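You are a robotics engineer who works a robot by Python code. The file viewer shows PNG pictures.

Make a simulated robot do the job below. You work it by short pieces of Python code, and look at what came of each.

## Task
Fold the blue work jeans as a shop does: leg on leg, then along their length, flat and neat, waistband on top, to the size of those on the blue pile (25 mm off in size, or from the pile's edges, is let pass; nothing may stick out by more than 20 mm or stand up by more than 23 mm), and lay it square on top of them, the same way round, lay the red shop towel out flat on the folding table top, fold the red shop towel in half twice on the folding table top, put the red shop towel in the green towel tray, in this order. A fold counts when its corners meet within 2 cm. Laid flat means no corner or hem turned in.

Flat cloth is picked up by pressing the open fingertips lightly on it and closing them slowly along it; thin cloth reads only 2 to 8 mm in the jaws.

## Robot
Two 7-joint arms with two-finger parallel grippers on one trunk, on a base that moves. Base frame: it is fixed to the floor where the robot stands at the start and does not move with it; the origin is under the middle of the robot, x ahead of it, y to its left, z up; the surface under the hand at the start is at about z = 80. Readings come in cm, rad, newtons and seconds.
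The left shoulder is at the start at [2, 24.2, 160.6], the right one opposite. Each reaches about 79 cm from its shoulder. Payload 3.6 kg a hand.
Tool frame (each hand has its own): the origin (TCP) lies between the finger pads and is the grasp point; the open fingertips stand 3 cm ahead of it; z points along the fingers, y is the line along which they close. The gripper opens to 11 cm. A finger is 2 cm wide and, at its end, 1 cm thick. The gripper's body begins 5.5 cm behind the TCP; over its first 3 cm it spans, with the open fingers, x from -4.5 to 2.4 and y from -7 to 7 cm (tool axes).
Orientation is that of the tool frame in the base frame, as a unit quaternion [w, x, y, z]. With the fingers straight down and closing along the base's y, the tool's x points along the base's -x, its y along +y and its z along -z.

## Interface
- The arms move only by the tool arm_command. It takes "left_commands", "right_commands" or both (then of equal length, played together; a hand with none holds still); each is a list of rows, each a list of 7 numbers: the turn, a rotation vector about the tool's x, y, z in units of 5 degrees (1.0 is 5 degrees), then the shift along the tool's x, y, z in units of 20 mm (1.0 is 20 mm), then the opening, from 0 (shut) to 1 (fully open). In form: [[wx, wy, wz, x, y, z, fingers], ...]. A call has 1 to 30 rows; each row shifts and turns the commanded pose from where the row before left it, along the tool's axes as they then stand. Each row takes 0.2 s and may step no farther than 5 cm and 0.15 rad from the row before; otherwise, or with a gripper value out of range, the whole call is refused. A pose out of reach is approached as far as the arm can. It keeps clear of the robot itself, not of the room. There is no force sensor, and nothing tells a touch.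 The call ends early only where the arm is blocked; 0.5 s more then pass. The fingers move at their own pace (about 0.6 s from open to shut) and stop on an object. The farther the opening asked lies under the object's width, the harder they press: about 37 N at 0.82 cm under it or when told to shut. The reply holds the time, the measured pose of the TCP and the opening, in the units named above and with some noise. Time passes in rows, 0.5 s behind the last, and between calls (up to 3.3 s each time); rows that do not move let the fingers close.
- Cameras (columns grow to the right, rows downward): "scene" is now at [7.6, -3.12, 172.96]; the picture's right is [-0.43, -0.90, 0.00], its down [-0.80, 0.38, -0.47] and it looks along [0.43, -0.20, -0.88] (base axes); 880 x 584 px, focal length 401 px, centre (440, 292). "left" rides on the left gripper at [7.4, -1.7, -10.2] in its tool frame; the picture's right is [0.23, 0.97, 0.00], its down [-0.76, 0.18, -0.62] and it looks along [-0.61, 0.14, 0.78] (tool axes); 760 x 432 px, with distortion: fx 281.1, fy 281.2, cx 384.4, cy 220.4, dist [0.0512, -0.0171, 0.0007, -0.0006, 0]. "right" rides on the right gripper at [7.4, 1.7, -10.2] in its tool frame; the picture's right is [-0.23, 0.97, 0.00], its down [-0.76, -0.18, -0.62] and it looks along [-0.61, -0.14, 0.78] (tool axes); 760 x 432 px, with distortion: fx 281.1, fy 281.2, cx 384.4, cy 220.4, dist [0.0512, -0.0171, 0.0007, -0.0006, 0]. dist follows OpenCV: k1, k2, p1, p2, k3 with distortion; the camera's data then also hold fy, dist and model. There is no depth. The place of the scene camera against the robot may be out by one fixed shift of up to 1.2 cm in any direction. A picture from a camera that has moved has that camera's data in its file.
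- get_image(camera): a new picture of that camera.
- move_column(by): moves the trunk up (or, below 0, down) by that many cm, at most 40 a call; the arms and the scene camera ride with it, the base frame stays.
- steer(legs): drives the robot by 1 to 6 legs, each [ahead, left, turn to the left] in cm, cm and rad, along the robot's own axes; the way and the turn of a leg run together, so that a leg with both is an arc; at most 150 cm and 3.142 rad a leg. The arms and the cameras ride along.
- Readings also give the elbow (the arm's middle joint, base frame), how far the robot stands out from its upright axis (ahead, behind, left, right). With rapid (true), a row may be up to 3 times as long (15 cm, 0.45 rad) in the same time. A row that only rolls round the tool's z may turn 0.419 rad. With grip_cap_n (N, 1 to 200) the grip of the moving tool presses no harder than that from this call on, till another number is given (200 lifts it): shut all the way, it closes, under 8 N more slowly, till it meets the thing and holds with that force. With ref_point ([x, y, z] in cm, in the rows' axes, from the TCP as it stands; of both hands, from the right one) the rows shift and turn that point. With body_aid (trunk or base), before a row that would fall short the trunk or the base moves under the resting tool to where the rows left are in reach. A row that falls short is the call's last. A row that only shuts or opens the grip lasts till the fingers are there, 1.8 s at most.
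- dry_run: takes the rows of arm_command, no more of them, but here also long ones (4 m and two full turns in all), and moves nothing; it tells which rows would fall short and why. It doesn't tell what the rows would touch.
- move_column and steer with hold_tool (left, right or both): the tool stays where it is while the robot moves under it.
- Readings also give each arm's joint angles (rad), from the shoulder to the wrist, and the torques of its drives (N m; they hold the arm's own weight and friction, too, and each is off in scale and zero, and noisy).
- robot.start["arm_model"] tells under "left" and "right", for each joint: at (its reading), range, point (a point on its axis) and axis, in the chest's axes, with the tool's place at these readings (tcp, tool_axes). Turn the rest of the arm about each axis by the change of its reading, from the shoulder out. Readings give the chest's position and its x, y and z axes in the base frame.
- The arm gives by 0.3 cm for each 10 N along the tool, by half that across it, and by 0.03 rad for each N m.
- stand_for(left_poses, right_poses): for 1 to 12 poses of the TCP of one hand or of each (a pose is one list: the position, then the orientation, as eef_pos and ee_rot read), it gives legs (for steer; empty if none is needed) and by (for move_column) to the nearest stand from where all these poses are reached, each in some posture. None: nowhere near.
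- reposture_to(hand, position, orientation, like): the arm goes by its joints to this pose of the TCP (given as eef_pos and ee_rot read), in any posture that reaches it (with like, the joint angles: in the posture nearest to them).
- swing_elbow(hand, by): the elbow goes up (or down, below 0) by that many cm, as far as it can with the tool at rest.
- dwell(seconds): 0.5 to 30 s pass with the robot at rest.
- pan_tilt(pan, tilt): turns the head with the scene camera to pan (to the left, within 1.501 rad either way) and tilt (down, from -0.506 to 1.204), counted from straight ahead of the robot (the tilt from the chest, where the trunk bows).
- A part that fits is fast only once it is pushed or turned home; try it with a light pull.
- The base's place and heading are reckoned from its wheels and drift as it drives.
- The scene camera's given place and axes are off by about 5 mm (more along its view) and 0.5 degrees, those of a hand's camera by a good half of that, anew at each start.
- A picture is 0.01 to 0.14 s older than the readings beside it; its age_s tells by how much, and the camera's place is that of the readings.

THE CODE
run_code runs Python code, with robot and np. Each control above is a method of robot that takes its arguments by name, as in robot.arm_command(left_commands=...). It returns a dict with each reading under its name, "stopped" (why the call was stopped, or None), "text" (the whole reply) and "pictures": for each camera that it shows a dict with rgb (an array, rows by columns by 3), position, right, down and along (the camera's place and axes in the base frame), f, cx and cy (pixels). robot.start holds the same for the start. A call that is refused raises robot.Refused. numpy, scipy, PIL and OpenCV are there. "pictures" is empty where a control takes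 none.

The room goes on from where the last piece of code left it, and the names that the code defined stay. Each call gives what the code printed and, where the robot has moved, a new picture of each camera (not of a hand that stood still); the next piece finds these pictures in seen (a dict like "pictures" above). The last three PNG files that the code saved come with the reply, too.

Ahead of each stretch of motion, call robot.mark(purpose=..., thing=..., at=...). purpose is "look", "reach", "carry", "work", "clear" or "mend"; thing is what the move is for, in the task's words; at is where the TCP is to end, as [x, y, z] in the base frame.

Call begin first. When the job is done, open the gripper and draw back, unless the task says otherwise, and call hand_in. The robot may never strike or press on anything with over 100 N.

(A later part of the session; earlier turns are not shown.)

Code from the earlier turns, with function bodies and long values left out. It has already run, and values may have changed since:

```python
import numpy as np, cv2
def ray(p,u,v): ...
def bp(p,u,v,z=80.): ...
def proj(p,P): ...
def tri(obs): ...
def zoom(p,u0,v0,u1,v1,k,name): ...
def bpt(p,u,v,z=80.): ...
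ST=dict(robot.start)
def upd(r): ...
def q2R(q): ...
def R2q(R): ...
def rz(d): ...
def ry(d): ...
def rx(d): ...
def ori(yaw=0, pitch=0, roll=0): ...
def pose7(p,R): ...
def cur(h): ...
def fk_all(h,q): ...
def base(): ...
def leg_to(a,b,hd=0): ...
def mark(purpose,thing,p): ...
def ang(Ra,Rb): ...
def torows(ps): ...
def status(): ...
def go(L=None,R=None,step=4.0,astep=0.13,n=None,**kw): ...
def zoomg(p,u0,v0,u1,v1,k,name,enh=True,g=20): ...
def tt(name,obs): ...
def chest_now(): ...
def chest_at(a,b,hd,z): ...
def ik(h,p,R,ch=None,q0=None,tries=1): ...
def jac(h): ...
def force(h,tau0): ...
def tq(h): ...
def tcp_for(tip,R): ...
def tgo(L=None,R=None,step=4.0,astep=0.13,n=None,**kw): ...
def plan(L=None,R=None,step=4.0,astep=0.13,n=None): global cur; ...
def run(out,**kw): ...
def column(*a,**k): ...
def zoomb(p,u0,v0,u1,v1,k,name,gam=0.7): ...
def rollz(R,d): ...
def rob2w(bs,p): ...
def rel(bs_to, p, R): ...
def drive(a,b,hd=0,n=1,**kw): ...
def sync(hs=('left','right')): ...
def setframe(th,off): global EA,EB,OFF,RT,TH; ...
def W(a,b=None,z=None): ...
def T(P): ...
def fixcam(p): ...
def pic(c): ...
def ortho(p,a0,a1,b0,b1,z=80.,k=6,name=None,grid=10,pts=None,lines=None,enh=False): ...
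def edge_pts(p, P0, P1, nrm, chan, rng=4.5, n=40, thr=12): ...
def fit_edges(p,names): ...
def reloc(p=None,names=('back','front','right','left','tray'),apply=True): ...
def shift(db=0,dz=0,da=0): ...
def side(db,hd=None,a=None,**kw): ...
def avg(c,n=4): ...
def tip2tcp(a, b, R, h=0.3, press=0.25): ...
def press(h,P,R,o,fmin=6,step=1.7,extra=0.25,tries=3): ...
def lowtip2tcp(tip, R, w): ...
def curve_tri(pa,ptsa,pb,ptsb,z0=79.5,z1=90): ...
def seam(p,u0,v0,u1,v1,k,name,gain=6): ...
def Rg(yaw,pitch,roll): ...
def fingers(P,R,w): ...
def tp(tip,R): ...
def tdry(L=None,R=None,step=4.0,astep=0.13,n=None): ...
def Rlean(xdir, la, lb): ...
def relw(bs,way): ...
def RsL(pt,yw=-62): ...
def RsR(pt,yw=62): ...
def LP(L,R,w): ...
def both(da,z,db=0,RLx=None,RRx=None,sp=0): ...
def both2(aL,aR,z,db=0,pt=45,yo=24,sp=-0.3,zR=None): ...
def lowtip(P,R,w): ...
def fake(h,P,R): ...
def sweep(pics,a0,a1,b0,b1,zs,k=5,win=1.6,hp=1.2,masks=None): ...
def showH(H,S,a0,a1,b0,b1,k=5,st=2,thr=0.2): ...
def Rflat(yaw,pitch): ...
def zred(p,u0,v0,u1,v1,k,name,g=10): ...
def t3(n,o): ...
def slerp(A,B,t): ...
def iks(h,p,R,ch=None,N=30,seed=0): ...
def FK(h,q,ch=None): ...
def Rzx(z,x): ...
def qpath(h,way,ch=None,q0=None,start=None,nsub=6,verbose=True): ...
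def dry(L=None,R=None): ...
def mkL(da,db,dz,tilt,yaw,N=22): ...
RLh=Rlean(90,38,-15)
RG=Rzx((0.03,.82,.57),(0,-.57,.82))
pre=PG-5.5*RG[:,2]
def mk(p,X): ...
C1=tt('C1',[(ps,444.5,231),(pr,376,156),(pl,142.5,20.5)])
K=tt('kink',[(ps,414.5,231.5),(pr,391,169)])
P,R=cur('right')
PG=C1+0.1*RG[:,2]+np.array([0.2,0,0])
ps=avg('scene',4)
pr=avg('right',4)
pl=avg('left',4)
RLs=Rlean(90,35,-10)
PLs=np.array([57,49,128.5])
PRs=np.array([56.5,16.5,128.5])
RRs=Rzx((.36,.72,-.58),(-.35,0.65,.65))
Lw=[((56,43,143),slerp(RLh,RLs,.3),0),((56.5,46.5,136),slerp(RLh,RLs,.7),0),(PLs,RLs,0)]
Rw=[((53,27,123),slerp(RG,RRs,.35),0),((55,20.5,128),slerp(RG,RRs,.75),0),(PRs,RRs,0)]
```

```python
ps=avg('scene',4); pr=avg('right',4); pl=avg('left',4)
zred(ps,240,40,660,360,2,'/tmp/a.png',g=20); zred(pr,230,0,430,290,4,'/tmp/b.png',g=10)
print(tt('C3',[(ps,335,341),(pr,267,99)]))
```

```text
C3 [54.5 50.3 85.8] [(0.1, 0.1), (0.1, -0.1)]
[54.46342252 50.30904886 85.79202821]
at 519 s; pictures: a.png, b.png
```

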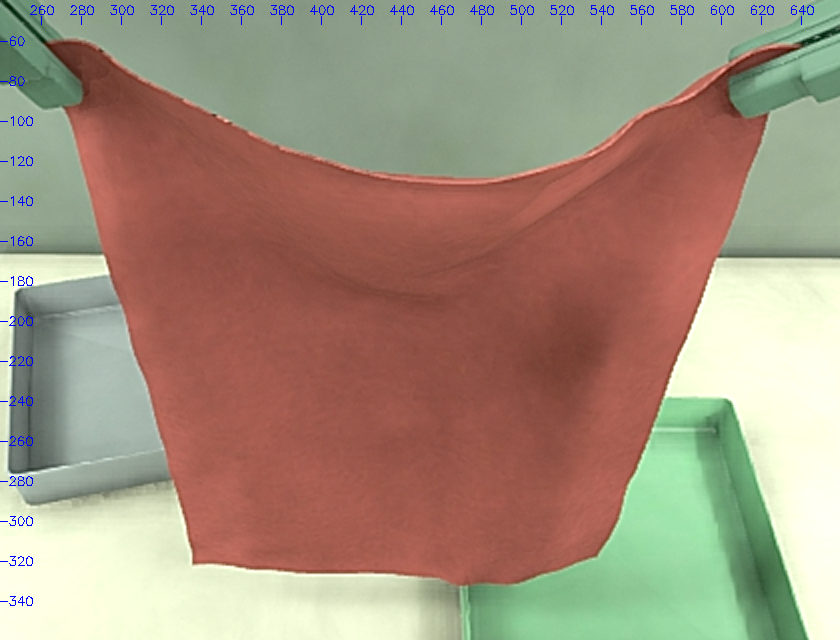

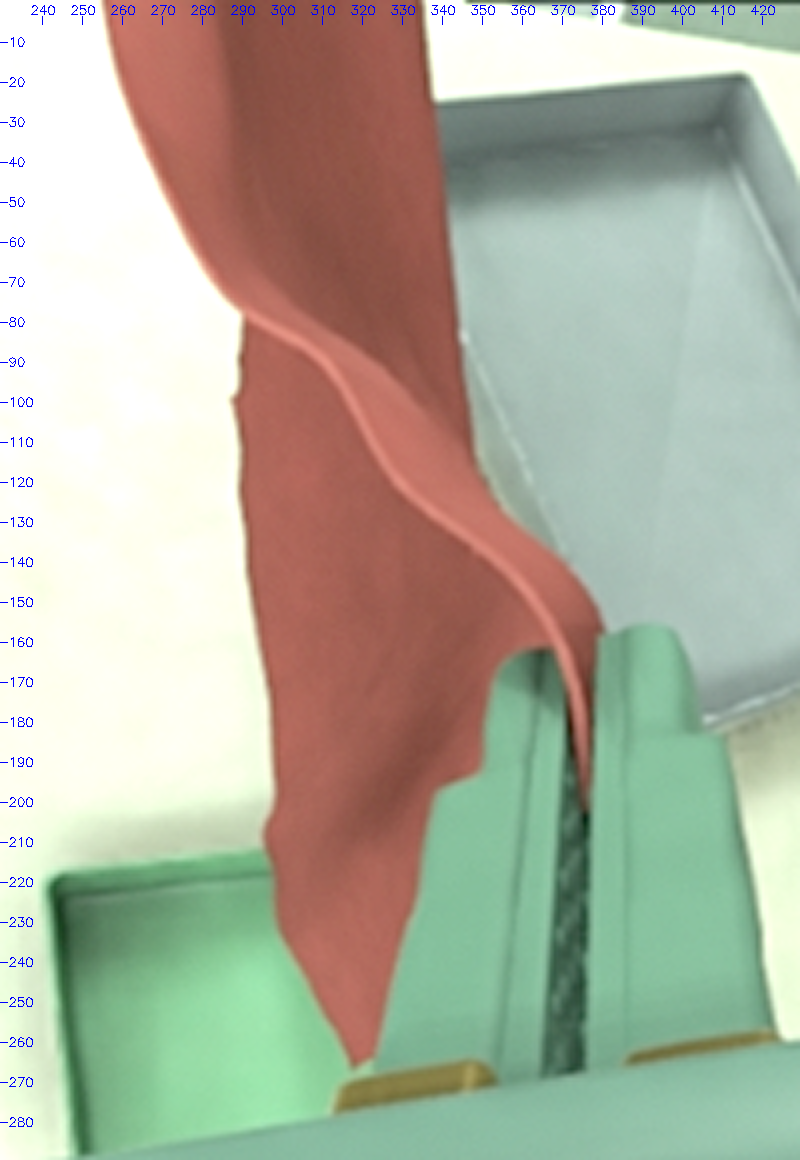

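```python
C3=tt('C3',[(ps,335.5,321),(pr,287.5,99)]); C4=tt('C4',[(ps,537,317),(pr,318,267)]); tt('mid',[(ps,470,331),(pr,295,207)]); tt('mid2',[(ps,498,330),(pr,298,230)])
hem=[(376,200),(373,175),(367,157),(355,141),(340,131),(330,122),(322,108),(315,94),(308,86),(290,77),(280,66),(270,47),(260,22),(256,0)]
pts=curve_tri(ps,[(635,62),(615,65),(600,73),(580,89),(560,99),(540,114),(520,123),(500,128),(480,130)],pr,hem,z0=112,z1=132)
pts=np.array(pts); print(np.linalg.norm(np.diff(pts,axis=0),axis=1).sum())
print(np.linalg.norm(C3-cur('left')[0]),np.linalg.norm(C4-cur('right')[0]),np.linalg.norm(C3-C4))
```

```text
C3 [58.4 50.8 85.6] [(0.6, 0.6), (0.3, -0.6)]
C4 [59.1 16.2 85.9] [(0.7, 0.4), (0.3, -0.7)]
mid [56.5 28.  85.7] [(-0.2, -0.2), (-0.1, 0.2)]
mid2 [56.4 23.4 86.4] [(-0.4, -0.3), (-0.2, 0.4)]
(635, 62) [ 56.3  17.2 128.8] 0.8
(615, 65) [ 56.3  18.8 128.6] 0.0
(600, 73) [ 56.2  19.8 128. ] 0.3
(580, 89) [ 55.6  21.3 127. ] 0.1
(560, 99) [ 55.   22.9 126.4] 0.5
(540, 114) [ 55.3  24.2 124.9] 0.2
(520, 123) [ 53.4  26.3 125.3] 0.2
(500, 128) [ 53.   27.9 125. ] 0.5
(480, 130) [ 52.8  29.6 125. ] 0.4
14.73464329482351
42.9662989600875 42.58664561283844 34.60802737789838
at 519 s; pictures: none, as the robot has not moved
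```

```python
BS=(12.0,-29,0); bc=-29; hw=17.2
def Asw(yaw,pt):  # left hand, camera outward
    R=rollz(ori(yaw,pt),90); return R if R[1,0]>0 else rollz(ori(yaw,pt),-90)
def Dsw(yaw,pt):  # right hand, diagonal, camera toward the robot
    R=rollz(ori(yaw,pt),90); return R if R[0,0]<0 else rollz(ori(yaw,pt),-90)
RLf=Rlean(90,58,-10); RRf=Rzx((.66,.66,-.36),(-.6,0.72,.3))
RLe=Asw(-16,52); RRe=Dsw(42,50)
PLe=lowtip2tcp((35.6,bc+hw-0.5,80.35),RLe,0.2); PRe=lowtip2tcp((35.0,bc-hw+1.6,80.35),RRe,0.2); print(PLe,PRe)
L1=[((82,bc+hw,131),RLf,0)]; R1=[((82,bc-hw,131),RRf,0)]
prof=[(82,124.5),(77,120),(70,115.5),(60,107),(50,97.5),(42,89.5),(37,85)]
L2=[((a,bc+hw,z),slerp(RLf,RLe,i/6),0) for i,(a,z) in enumerate(prof)]+[(PLe,RLe,0)]
R2=[((a,bc-hw,z),slerp(RRf,RRe,i/6),0) for i,(a,z) in enumerate(prof)]+[(PRe,RRe,0)]
L3=[(PLe-6*RLe[:,2]+[0,0,1],RLe,.15),((30,bc+hw+7,97),RLe,.3)]; R3=[(PRe-6*RRe[:,2]+[0,0,1],RRe,.15),((30,bc-hw-7,97),RRe,.3)]
print(dry(L=relw(BS,L1+L2+L3),R=relw(BS,R1+R2+R3))['text'])
qpath('left',relw(BS,L1+L2+L3),nsub=2); qpath('right',relw(BS,R1+R2+R3),nsub=2)
```

```text
[ 33.97853931 -11.83505363  83.06379625] [ 33.81760682 -45.6646316   83.12101172]
left hand would fall short: row 11 (row 11: joint 4 at its end (1 is at the shoulder); short by 2.3 cm and 0.0 rad; the last pose is in reach with the trunk moved by 5.0 cm; with body_aid the robot looks for a place from which the rows are in reach)
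[ 80.  50. 131.] 0.0 [ 2.11  0.45 -2.06  1.3   1.43 -0.82 -0.1 ]
[ 80.  50. 124.] 0.0 [ 2.01  0.47 -2.09  1.36  1.2  -0.77  0.07]
[ 75.  50. 120.] 0.0 [ 1.97  0.59 -2.09  1.63  0.99 -0.86  0.26]
[ 68.  50. 115.] 0.0 [ 1.92  0.71 -2.1   1.93  0.82 -1.02  0.44]
[ 58.  50. 107.] 0.0 [ 1.7   0.81 -2.15  2.23  0.53 -1.28  0.68]
[48. 50. 97.] 0.0 [ 1.36  0.82 -2.25  2.31  0.21 -1.53  0.87]
[40. 50. 89.] 0.0 [ 1.07  0.75 -2.34  2.21 -0.03 -1.67  0.99]
[35. 50. 85.] 0.0 [ 0.92  0.69 -2.39  2.1  -0.13 -1.72  1.04]
[32. 50. 83.] 0.0 [ 0.81  0.67 -2.39  2.04 -0.17 -1.77  1.08]
[28. 51. 88.] 0.0 [ 0.75  0.78 -2.43  2.24 -0.23 -1.93  1.05]
[28. 57. 97.] 1.94 [ 0.89  1.19 -2.54  2.48 -0.59 -1.66  0.87]
[ 80.  15. 131.] 0.0 [ 1.3   0.4  -0.52  1.11  1.65 -1.25  1.76]
[ 80.  15. 124.] 0.0 [ 1.16  0.41 -0.5   1.14  1.62 -1.15  1.65]
[ 75.  15. 120.] 0.0 [ 0.98  0.52 -0.52  1.44  1.55 -1.14  1.76]
[ 68.  15. 115.] 0.0 [ 0.76  0.66 -0.51  1.76  1.45 -1.12  1.89]
[ 58.  15. 107.] 0.0 [ 0.36  0.78 -0.46  2.08  1.23 -0.99  1.92]
[48. 15. 97.] 0.0 [-0.08  0.81 -0.41  2.21  0.92 -0.77  1.8 ]
[40. 15. 89.] 0.0 [-0.38  0.75 -0.42  2.16  0.66 -0.56  1.65]
[35. 15. 85.] 0.0 [-0.51  0.69 -0.43  2.09  0.5  -0.46  1.55]
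[32. 16. 83.] 0.0 [-0.59  0.65 -0.44  2.05  0.42 -0.36  1.49]
[29. 13. 88.] 0.0 [-0.84  0.76 -0.27  2.24  0.41 -0.33  1.52]
[28.  8. 97.] 0.76 [-1.12  0.53  0.28  2.48  1.34 -0.69  0.84]
at 519 s; pictures: scene
```

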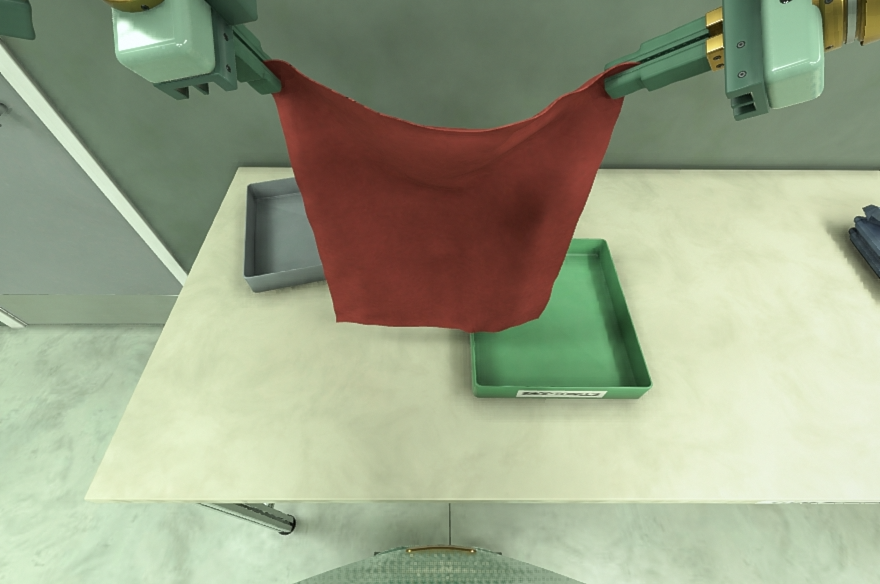

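```python
b0=base()[1]
L1=relw(BS,[((85,bc+hw,132.5),RLf,0)]); R1=relw(BS,[((85,bc-hw,132.5),RRf,0)])
Lw=[((60,b0+16.8,132),slerp(RLs,RLf,.15),0),((72,b0+hw,133),slerp(RLs,RLf,.6),0),((80,b0+hw,132.7),slerp(RLs,RLf,.9),0)]+L1
Rw=[((59.5,b0-16.8,132),slerp(RRs,RRf,.15),0),((72,b0-hw,133),slerp(RRs,RRf,.6),0),((80,b0-hw,132.7),slerp(RRs,RRf,.9),0)]+R1
mark('carry','red shop towel',(85,bc+hw,132.5))
tgo(L=Lw,R=Rw,n=[3,4,3,3])
drive(*BS); reloc(); status()
```

```text
left err [-0.13 -0.29 -0.19] 0.4 w 0.19 rows 13
right err [-0.07  0.05 -0.28] 0.4 w 0.19 rows 13
base [ 11.8 -28.6  -0.7] None
fit [ 0.4  -0.52  0.  ]  back:19/19 med -0.05 front:20/22 med -0.09
base now [ 11.3 -28.6  -0.3]
left [ 84.7 -12.6 132.4] z [ 0.85 -0.1  -0.52] y [0.53 0.14 0.84] w 0.19 q [ 2.05  0.38 -1.98  1.09  1.54 -0.83 -0.3 ] elb [ 44.   4. 142.]
right [ 84.2 -46.7 132.2] z [ 0.67  0.65 -0.36] y [0.46 0.01 0.89] w 0.19 q [ 1.41  0.29 -0.43  0.85  1.62 -1.28  1.62] elb [ 45. -61. 127.]
base [ 11.3 -28.6  -0.3] chest [ 13.6 -28.7 130.9] t 525.9
at 526 s; pictures: scene, right, left
```

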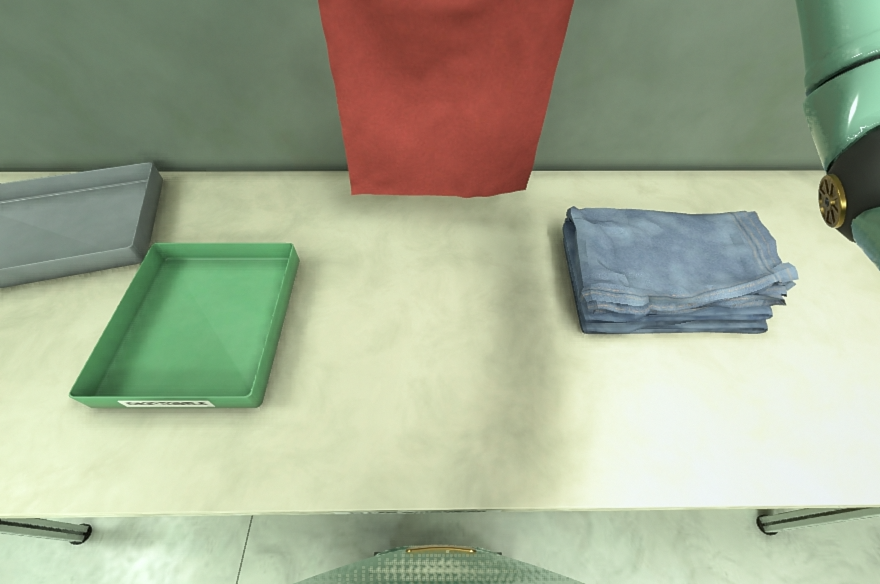

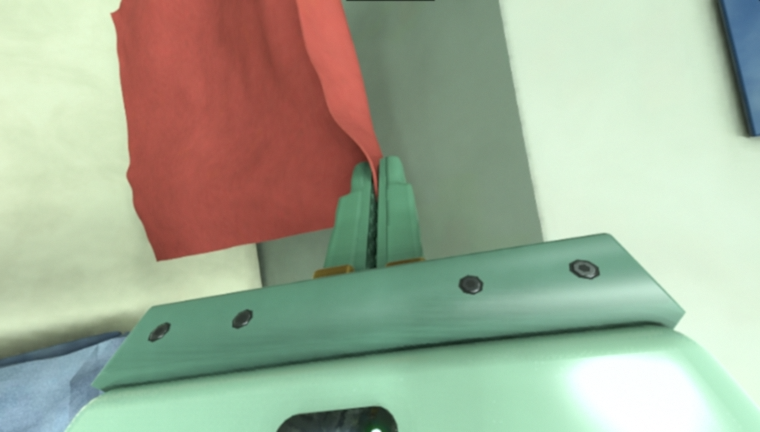

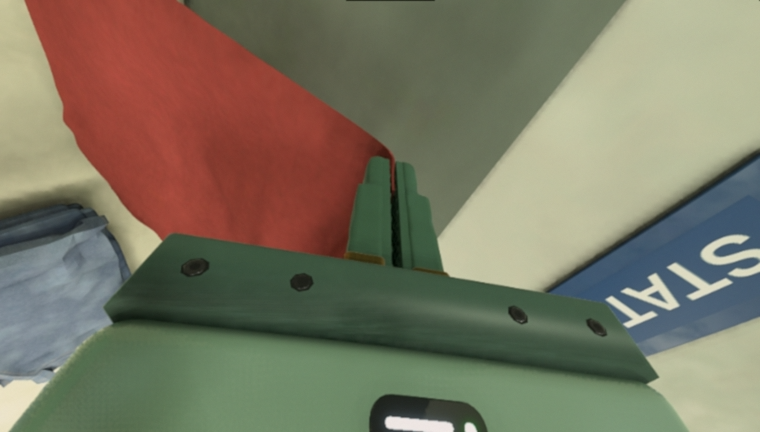

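```python
ps=avg('scene',4); pr=avg('right',4); pl=avg('left',4)
zred(ps,330,150,550,220,5,'/tmp/a.png'); zred(pr,90,0,420,280,3,'/tmp/b.png',g=20)
ortho(ps,28,100,-70,10,k=10,name='/tmp/c.png');
```

```text
at 527 s; pictures: a.png, b.png, c.png
```

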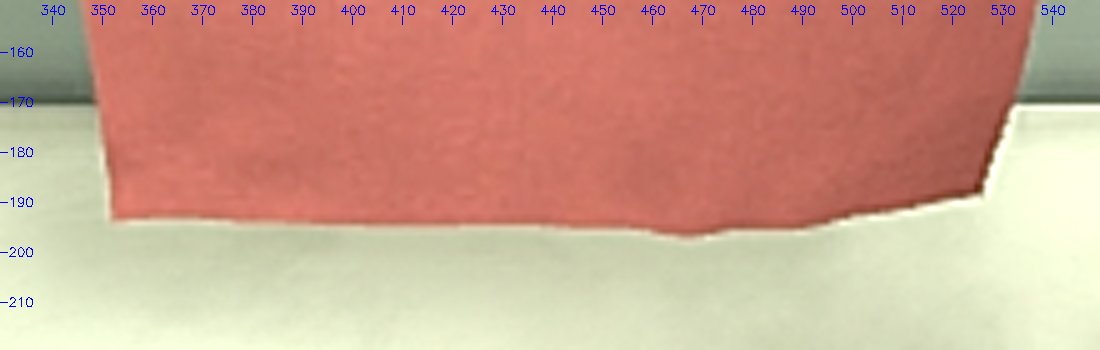

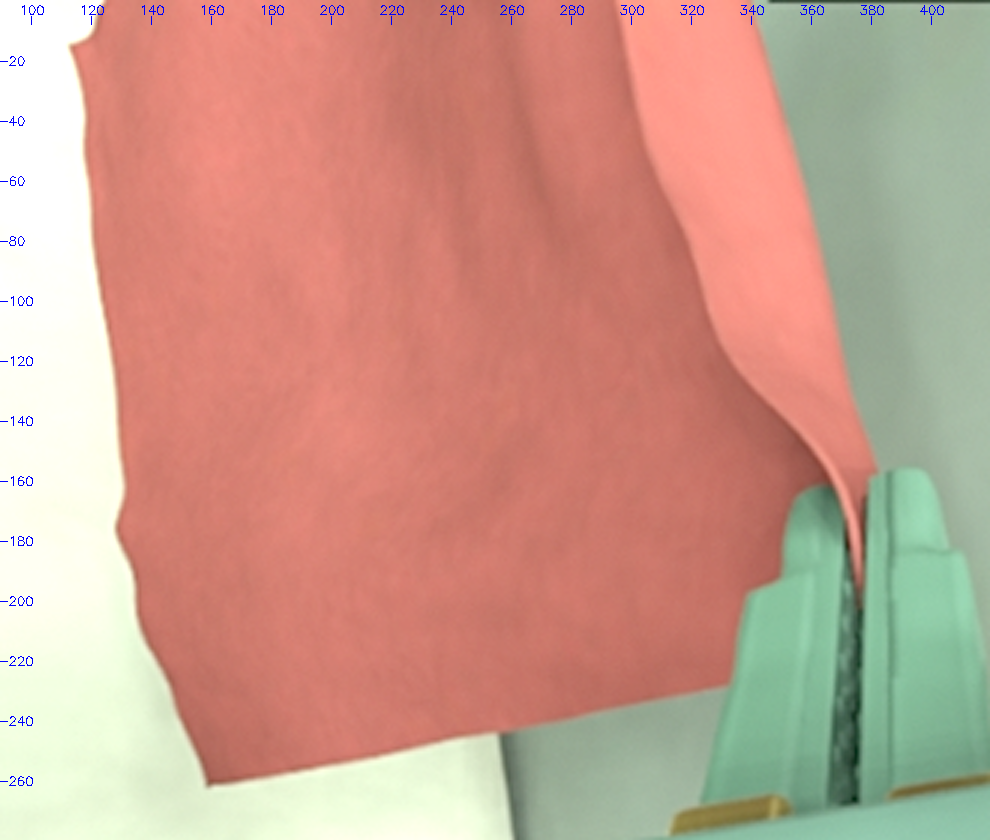

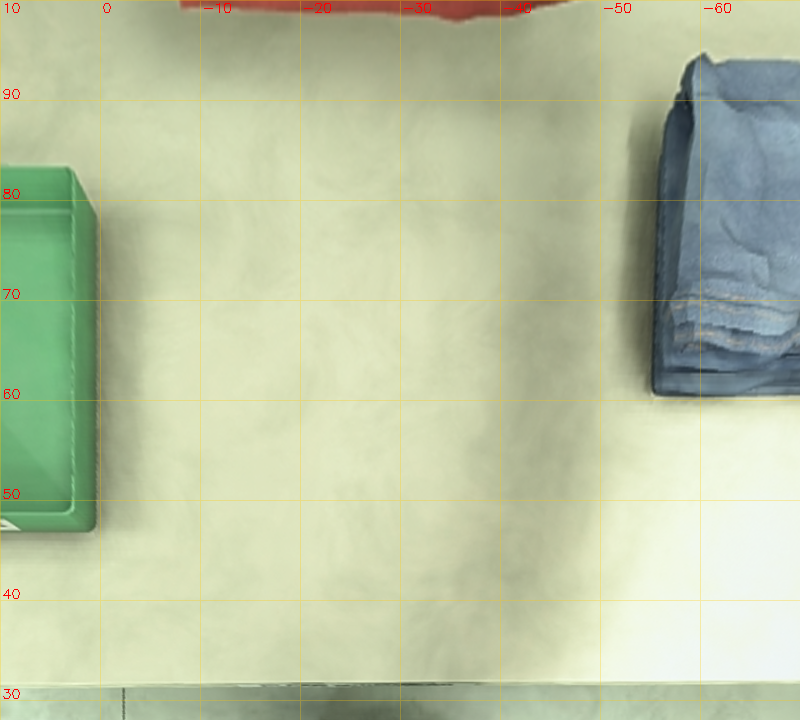

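```python
C3=tt('C3',[(ps,351.7,193.7),(pr,112.5,15)]); C4=tt('C4',[(ps,526,188),(pr,158.5,261.5)]); print(np.linalg.norm(C3-C4))
bc=-28.6; hw=17.6
PLe=lowtip2tcp((35.7,bc+hw-0.5,80.4),RLe,0.2); PRe=lowtip2tcp((35.1,bc-hw+1.6,80.4),RRe,0.2); print(PLe,PRe)
prof=[(84,126),(81,121),(76,118),(69,113.5),(60,106),(50,97),(42,89.3),(37,85)]
L2=[((a,bc+hw,z),slerp(RLf,RLe,i/7),0) for i,(a,z) in enumerate(prof)]+[(PLe,RLe,0)]
R2=[((a,bc-hw,z),slerp(RRf,RRe,i/7),0) for i,(a,z) in enumerate(prof)]+[(PRe,RRe,0)]
print(tdry(L=L2,R=R2,step=2.5))
```

```text
C3 [ 86.4 -11.7  90.7] [(0.6, 0.5), (0.5, -0.9)]
C4 [ 87.7 -46.5  91. ] [(-0.0, -0.0), (-0.0, 0.0)]
34.83320028989878
[ 34.07853931 -11.03505363  83.11379625] [ 33.91760682 -45.6646316   83.17101172]
OK
at 527 s; pictures: scene
```

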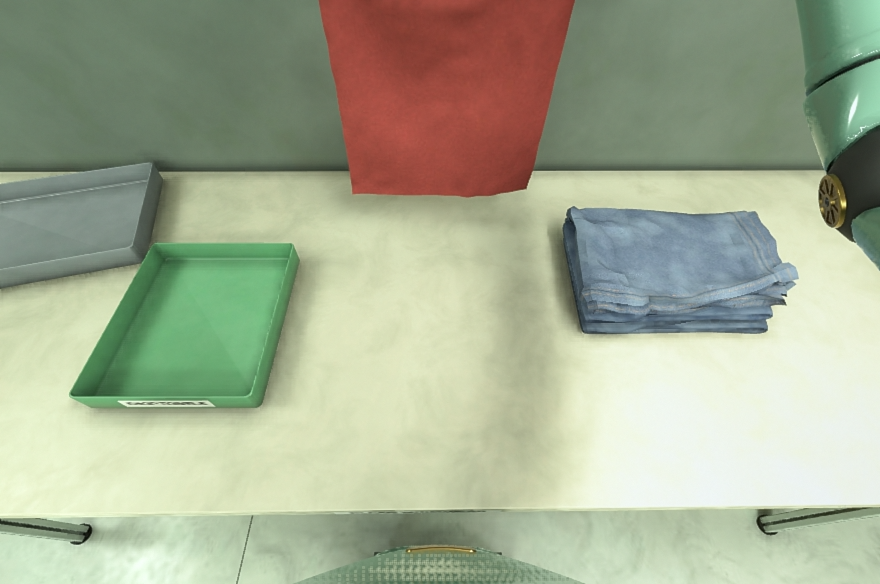

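```python
hw=17.3
PLe=lowtip2tcp((35.9,bc+hw-0.5,80.45),RLe,0.2); PRe=lowtip2tcp((35.3,bc-hw+1.3,80.45),RRe,0.2); print(PLe,PRe)
L2=[((a,bc+hw,z),slerp(RLf,RLe,i/7),0) for i,(a,z) in enumerate(prof)]+[(PLe,RLe,0)]
R2=[((a,bc-hw,z),slerp(RRf,RRe,i/7),0) for i,(a,z) in enumerate(prof)]+[(PRe,RRe,0)]
mark('work','red shop towel',PRe)
tgo(L=L2,R=R2,n=[3,2,2,3,4,5,4,3,3]); status()
ps=avg('scene',4); ortho(ps,28,84,-56,-2,z=80.2,k=14,name='/tmp/c.png',grid=5);
```

```text
[ 34.27853931 -11.33505363  83.16379625] [ 34.11760682 -45.6646316   83.22101172]
left err [-0.2  -0.1   0.04] 0.3 w 0.19 rows 29
right err [ 0.09 -0.16 -0.02] 0.3 w 0.19 rows 29
left [ 34.1 -11.4  83.2] z [ 0.76 -0.22 -0.61] y [ 0.59 -0.17  0.79] w 0.19 q [ 0.66  0.79 -2.18  2.05 -0.3  -1.62  0.9 ] elb [ 28.  16. 110.]
right [ 34.2 -45.8  83.2] z [ 0.57  0.51 -0.64] y [0.48 0.43 0.77] w 0.19 q [-0.56  0.64 -0.42  2.04  0.53 -0.39  1.41] elb [  2. -70. 108.]
base [ 11.3 -28.5  -0.3] chest [ 13.4 -28.7 130.8] t 533.9
at 534 s; pictures: scene, right, left, c.png
```

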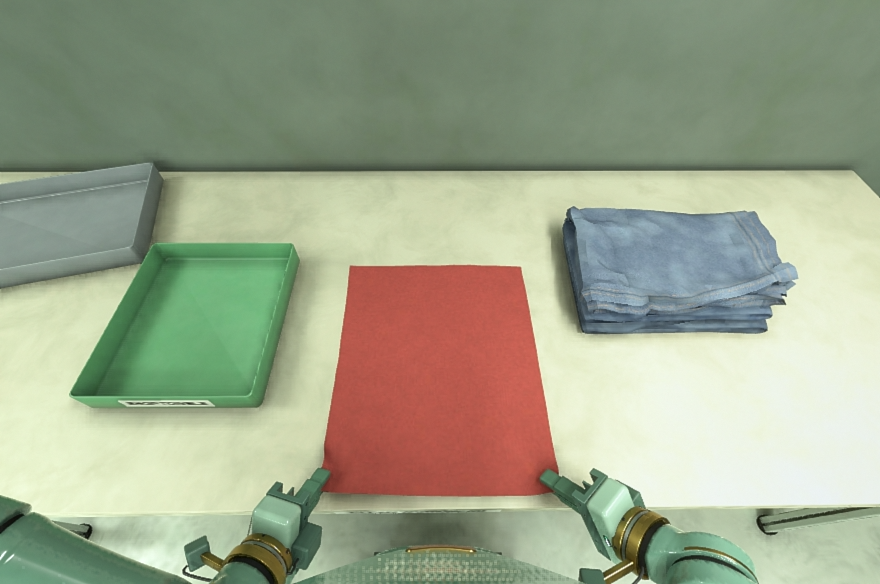

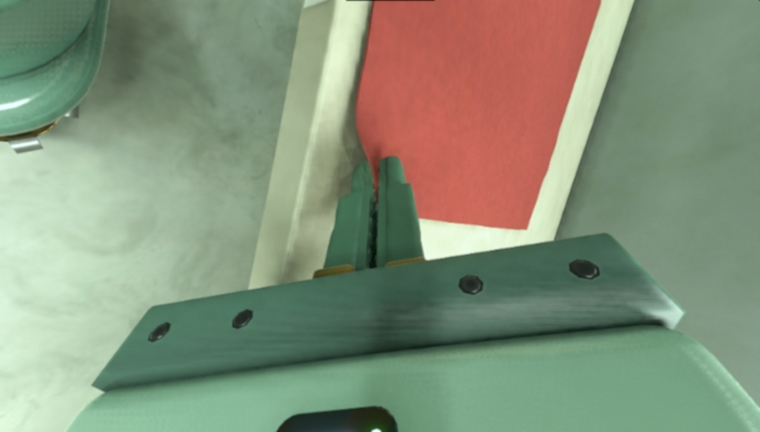

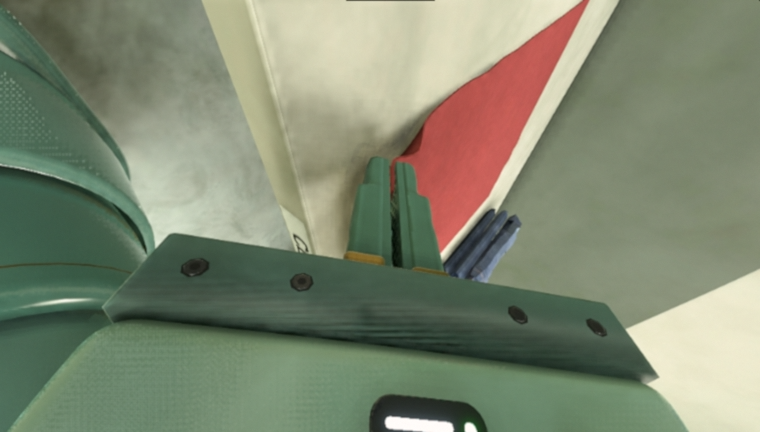

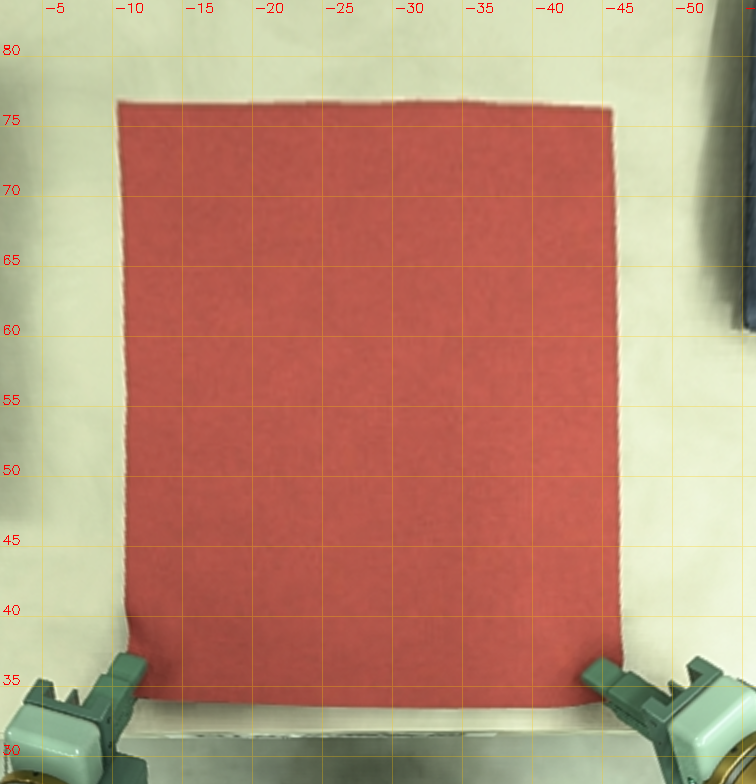

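```python
print({k:v for k,v in ST.items() if 'stand' in k or 'out' in k})
for ba,tz in ((11.3,131),(11.3,120),(11.3,115),(11.3,110),(12.8,120),(12.8,115),(14,120)):
    ch=chest_at(ba,-28.5,0,tz); out=[]
    for a in (72,73,74,75,76):
        out.append((a,ik('left',(a,-12,83.1),Rlean(90,0,0),ch,q0=[1,.4,-1.2,.8,1.8,-1.3,.3],tries=3)))
    print(ba,tz,[(a,e,q[3]) for a,(e,q) in out])
ch=chest_at(12.8,-28.5,0,120)
for xd in (90,-90):
    print(xd,ik('right',(73,-44.5,83.1),Rlean(xd,0,0),ch,q0=[1,.4,-1.2,.8,1.8,-1.3,2 if xd>0 else 0.3],tries=1))
```

```text
{'stands out': [25.9, 31.3, 52.0, 49.4], "left joints allow a turn about the tool's z of": [4.189, -5.411], "right joints allow a turn about the tool's z of": [2.443, -6.283], 'left hand out of reach, approached as far as the arm can': 'row 3 (row 3: the arm would meet the other arm; short by 0.8 cm and 0.017 rad)'}
11.3 131 [(72, 2.6, 0.19), (73, 3.29, 0.19), (74, 3.98, 0.19), (75, 4.68, 0.19), (76, 5.38, 0.19)]
11.3 120 [(72, 0.0, 0.67), (73, 0.0, 0.51), (74, 0.16, 0.2), (75, 0.87, 0.2), (76, 1.57, 0.2)]
11.3 115 [(72, 0.0, 0.87), (73, 0.0, 0.77), (74, 0.0, 0.64), (75, 0.0, 0.45), (76, 0.35, 0.2)]
11.3 110 [(72, 0.0, 0.99), (73, 0.0, 0.9), (74, 0.0, 0.8), (75, 0.0, 0.68), (76, 0.0, 0.52)]
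12.8 120 [(72, 0.0, 0.84), (73, 0.0, 0.73), (74, 0.0, 0.59), (75, 0.0, 0.38), (76, 0.51, 0.2)]
12.8 115 [(72, 0.0, 1.0), (73, 0.0, 0.92), (74, 0.0, 0.82), (75, 0.0, 0.7), (76, 0.0, 0.56)]
14 120 [(72, 0.0, 0.95), (73, 0.0, 0.86), (74, 0.0, 0.75), (75, 0.0, 0.63), (76, 0.0, 0.44)]
90 (0.0, array([ 1.28,  0.2 , -1.37,  0.72,  1.72, -1.64,  2.58]))
-90 (0.0, array([ 1.27,  0.2 , -1.32,  0.72,  1.69, -1.66, -0.56]))
at 534 s; pictures: none, as the robot has not moved
```

```python
tL=np.array([35.4,bc+hw-0.5,80.35]); tR=np.array([34.8,bc-hw+1.3,80.35])
w1=0.14*11
La=lowtip2tcp(tL,RLe,0.2); Lb=lowtip2tcp(tL,RLe,w1); Ra=lowtip2tcp(tR,RRe,0.2); Rb=lowtip2tcp(tR,RRe,w1)
dL=np.array([-RLe[0,2],-RLe[1,2],0]); dL/=np.linalg.norm(dL); dR=np.array([-RRe[0,2],-RRe[1,2],0]); dR/=np.linalg.norm(dR)
Lw=[(La,RLe,0),(Lb,RLe,.14),(Lb,RLe,.14),(Lb+2.2*dL+[0,0,.5],RLe,.14),(Lb+5*dL+[0,0,2.2],RLe,.14)]
Rw=[(Ra,RRe,0),(Rb,RRe,.14),(Rb,RRe,.14),(Rb+2.2*dR+[0,0,.5],RRe,.14),(Rb+5*dR+[0,0,2.2],RRe,.14)]
mark('clear','red shop towel',Rw[-1][0])
tgo(L=Lw,R=Rw,n=[1,2,1,3,3]); status()
ps=avg('scene',4); ortho(ps,28,84,-56,-2,z=80.2,k=14,name='/tmp/c.png',grid=5);
```

```text
left err [-0.3  -0.16  0.07] 0.3 w 1.56 rows 10
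right err [-0.12 -0.11 -0.13] 0.3 w 1.54 rows 10
left [ 29.1 -10.2  85.9] z [ 0.76 -0.22 -0.61] y [ 0.59 -0.17  0.79] w 1.56 q [ 0.56  0.87 -2.2   2.17 -0.39 -1.73  0.9 ] elb [ 25.  18. 111.]
right [ 30.1 -48.8  85.7] z [ 0.57  0.51 -0.64] y [0.48 0.43 0.77] w 1.54 q [-0.78  0.74 -0.31  2.15  0.51 -0.29  1.4 ] elb [ -1. -73. 113.]
base [ 11.3 -28.6  -0.3] chest [ 13.4 -28.7 130.8] t 536.5
at 536 s; pictures: scene, right, left, c.png
```

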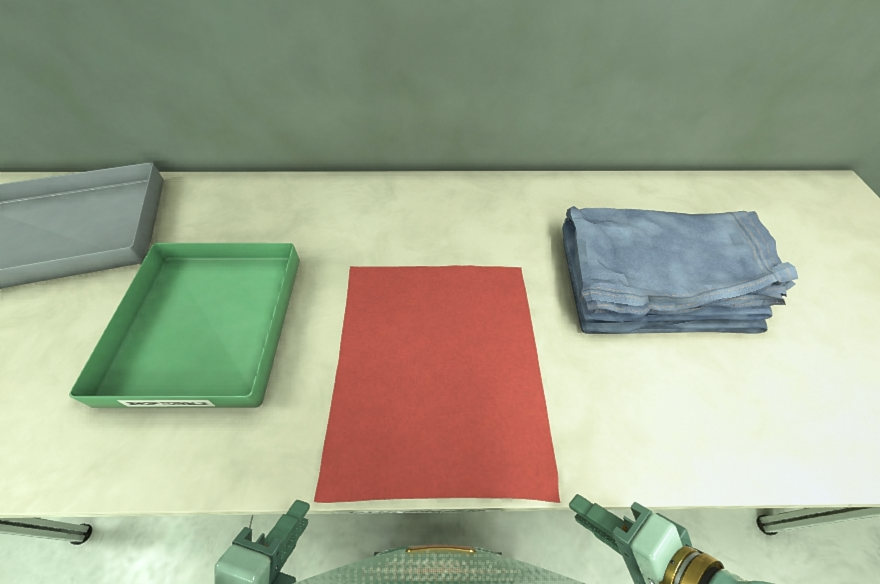

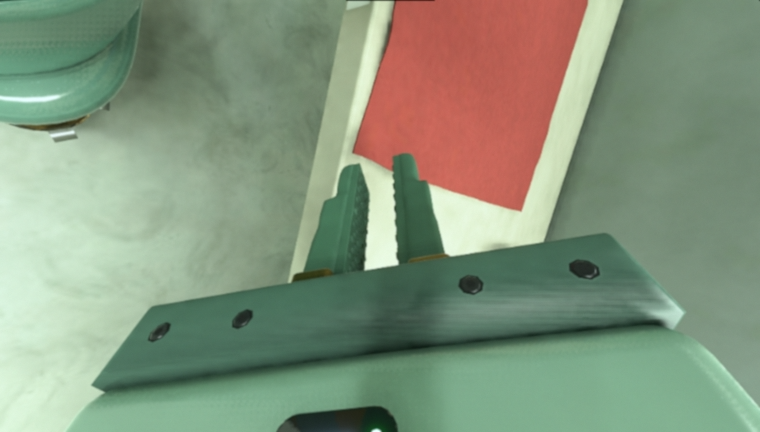

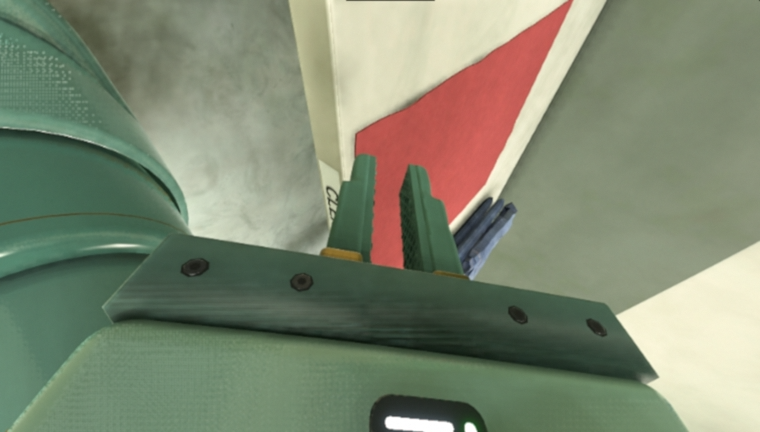

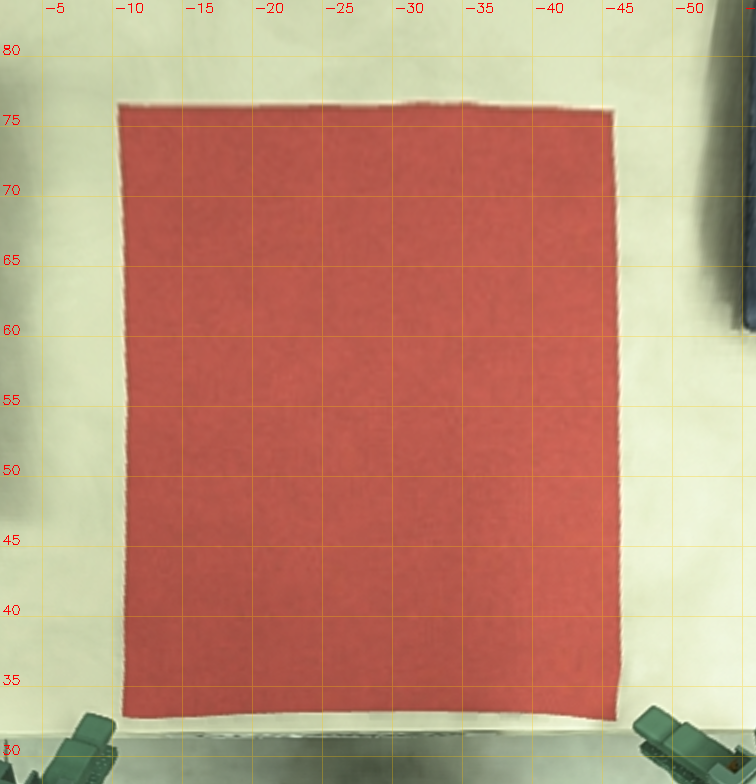

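```python
ps=avg('scene',6); pr=avg('right',6); pl=avg('left',6)
def redmask(im):
    f=im.astype(float); return (f[...,0]-f[...,1])/(f[...,0]+f[...,1]+1)
ortho(pr,30,50,-50,-28,z=80.2,k=40,name='/tmp/a.png',grid=2,enh=True)
ortho(pl,30,50,-28,-6,z=80.2,k=40,name='/tmp/b.png',grid=2,enh=True)
ortho(ps,68,80,-50,-6,z=80.2,k=24,name='/tmp/c.png',grid=2)
print(bpt(pr,521,210,80.2),bpt(pr,353,152,80.2),bpt(pl,355,133,80.2))
```

```text
[ 74.9 -45.6  80.2] [ 32.5 -46.1  80.2] [ 33.2 -10.7  80.2]
at 536 s; pictures: a.png, b.png, c.png
```

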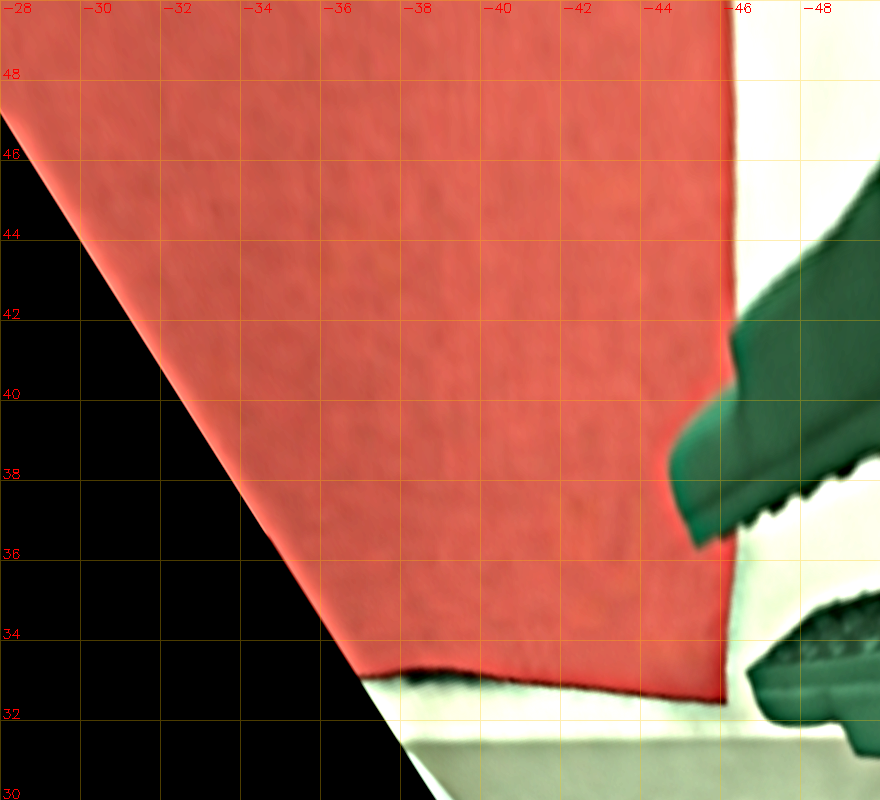

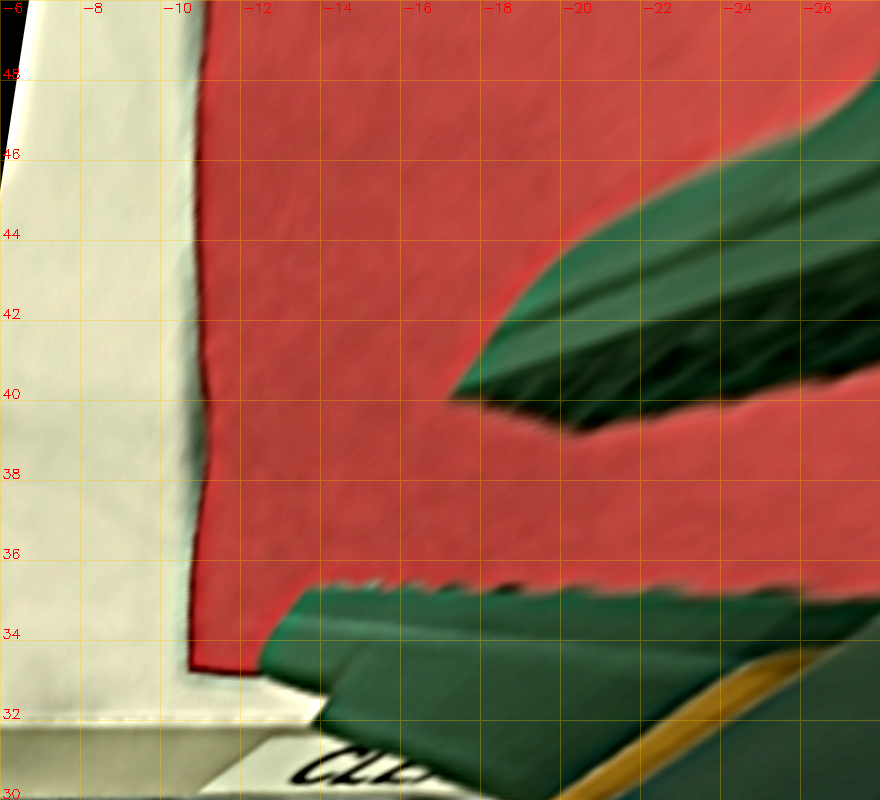

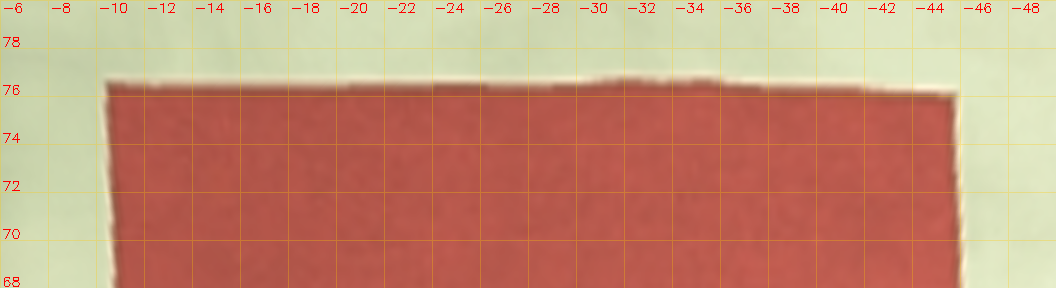

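```python
RLv=Rlean(90,0,0); RRv=Rlean(-90,0,0); op=4.1/11
Lw=[((37,-11,93),Rlean(88,22,-5),.2),((55,-11.7,99),Rlean(90,8,0),op),((70,-11.6,100),Rlean(90,2,0),op)]
Rw=[((38,-47,93),Rlean(165,22,12),.2),((55,-45,99),Rlean(-135,8,3),op),((70,-44.7,100),Rlean(-90,2,0),op)]
print(tdry(L=Lw,R=Rw))
mark('reach','red shop towel',(73.3,-44.7,83.1))
tgo(L=Lw,R=Rw); column(-12); status()
ps=avg('scene',4); pr=avg('right',4); pl=avg('left',4)
ortho(pl,64,82,-22,-4,z=80.2,k=40,name='/tmp/a.png',grid=2); ortho(pr,64,82,-52,-34,z=80.2,k=40,name='/tmp/b.png',grid=2);
```

```text
OK
left err [-0.25 -0.17  0.19] 0.3 w 4.06 rows 22
right err [-0.14 -0.29 -0.01] 0.3 w 4.16 rows 22
column None [ 16.5 -28.8 119.1]
left [ 69.7 -11.6  88.2] z [ 0.04 -0.   -1.  ] y [ 1.   -0.    0.04] w 4.06 q [ 1.31  0.44 -1.25  1.24  1.76 -1.88 -0.22] elb [ 46.   6. 108.]
right [ 69.9 -45.1  88.2] z [ 0.04  0.   -1.  ] y [-1.    0.   -0.04] w 4.16 q [ 1.08  0.24 -0.75  1.2   1.51 -2.23 -0.21] elb [ 44. -59. 102.]
base [ 11.2 -28.5  -0.3] chest [ 16.5 -28.8 119.1] t 543.5
at 544 s; pictures: scene, right, left, a.png, b.png
```

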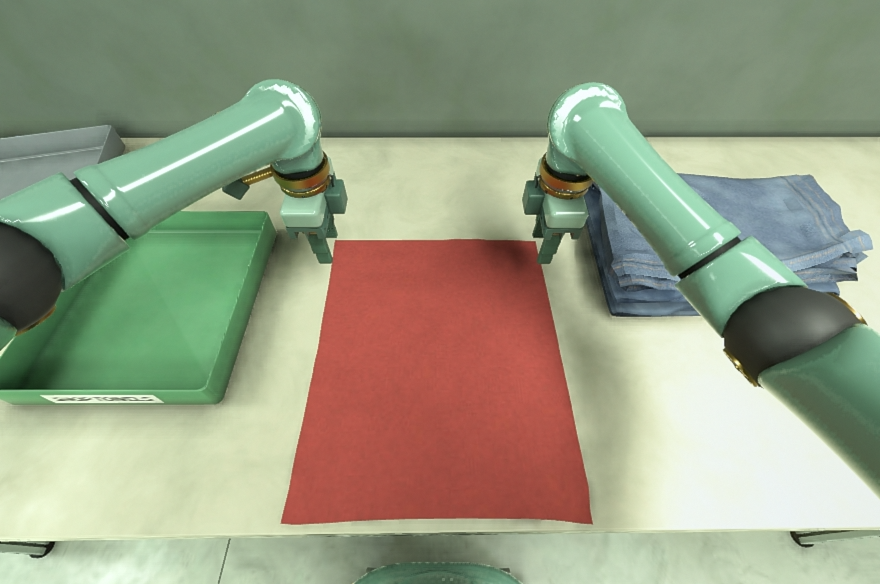

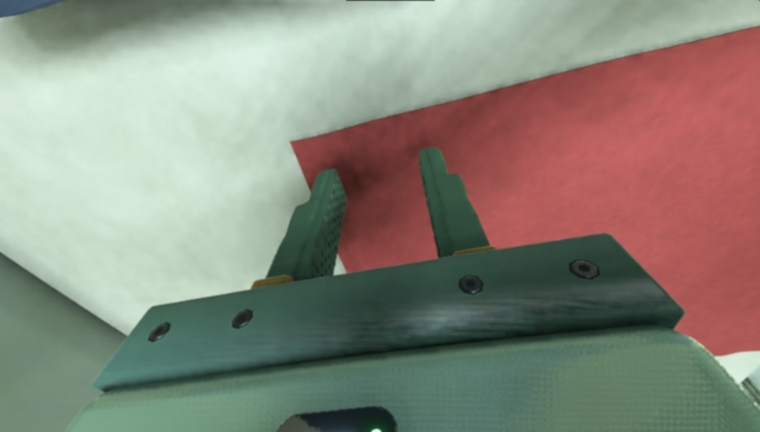

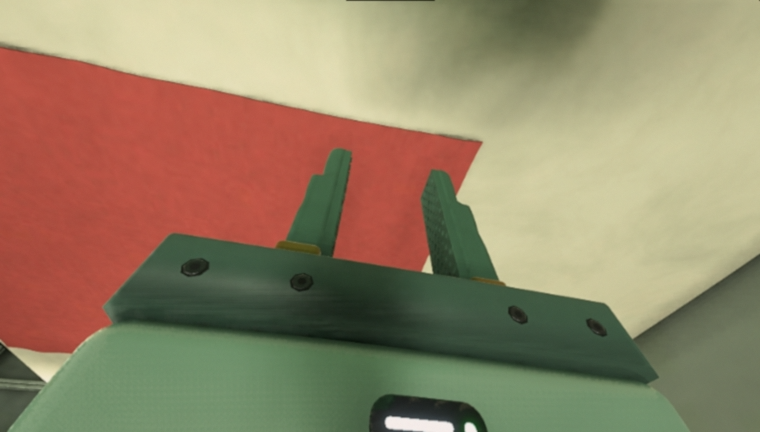

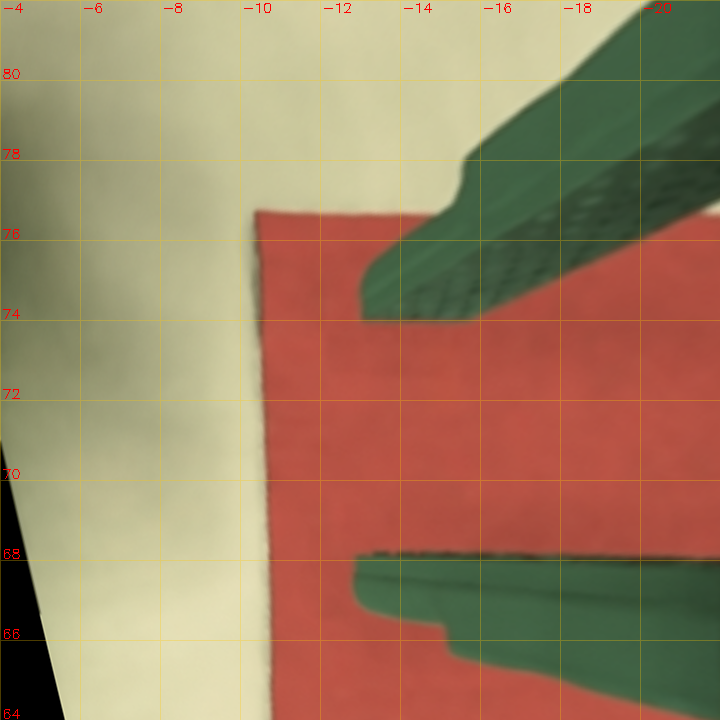

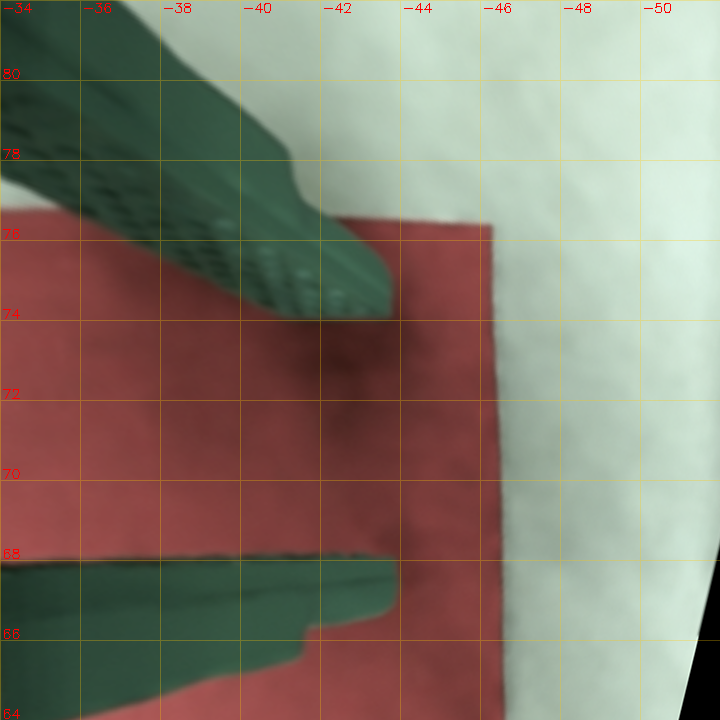

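```python
PLp=np.array([73.95,-11.5,82.95]); PRp=np.array([73.6,-44.9,82.95])
mark('reach','red shop towel',PRp)
tgo(L=[(PLp+[-0.6,0,2.0],RLv,op),(PLp+[0,0,.9],RLv,op)],R=[(PRp+[-0.6,0,2.0],RRv,op),(PRp+[0,0,.9],RRv,op)],n=[2,2])
tl,tr=tq('left'),tq('right')
tgo(L=[(PLp,RLv,op)],R=[(PRp,RRv,op)],n=[2]); status()
print(force('left',tl),force('right',tr),cur('left')[0].round(2),cur('right')[0].round(2))
pr=avg('right',3); pl=avg('left',3)
zred(pl,300,90,520,230,4,'/tmp/a.png'); zred(pr,250,90,470,230,4,'/tmp/b.png')
```

```text
left err [ 0.08 -0.04 -0.08] 0.4 w 4.06 rows 4
right err [-0.11  0.22 -0.27] 0.3 w 4.16 rows 4
left err [ 0.01 -0.2   0.22] 0.3 w 4.06 rows 2
right err [0.04 0.16 0.18] 0.3 w 4.07 rows 2
left [ 74.  -11.7  83.2] z [-0.  0. -1.] y [ 1. -0. -0.] w 4.06 q [ 1.31  0.21 -1.22  0.72  1.64 -1.73 -0.57] elb [ 48.  -1. 107.]
right [ 73.6 -44.7  83.1] z [ 0.  0. -1.] y [-1. -0. -0.] w 4.07 q [ 1.19  0.08 -0.78  0.68  1.29 -1.88 -0.59] elb [ 46. -53. 105.]
base [ 11.3 -28.6  -0.3] chest [ 16.5 -28.8 119.1] t 546.1
[-0.7  0.   4.2] [ 0.4  0.6 10.6] [ 73.96 -11.7   83.17] [ 73.64 -44.74  83.13]
at 546 s; pictures: scene, right, left, a.png, b.png
```

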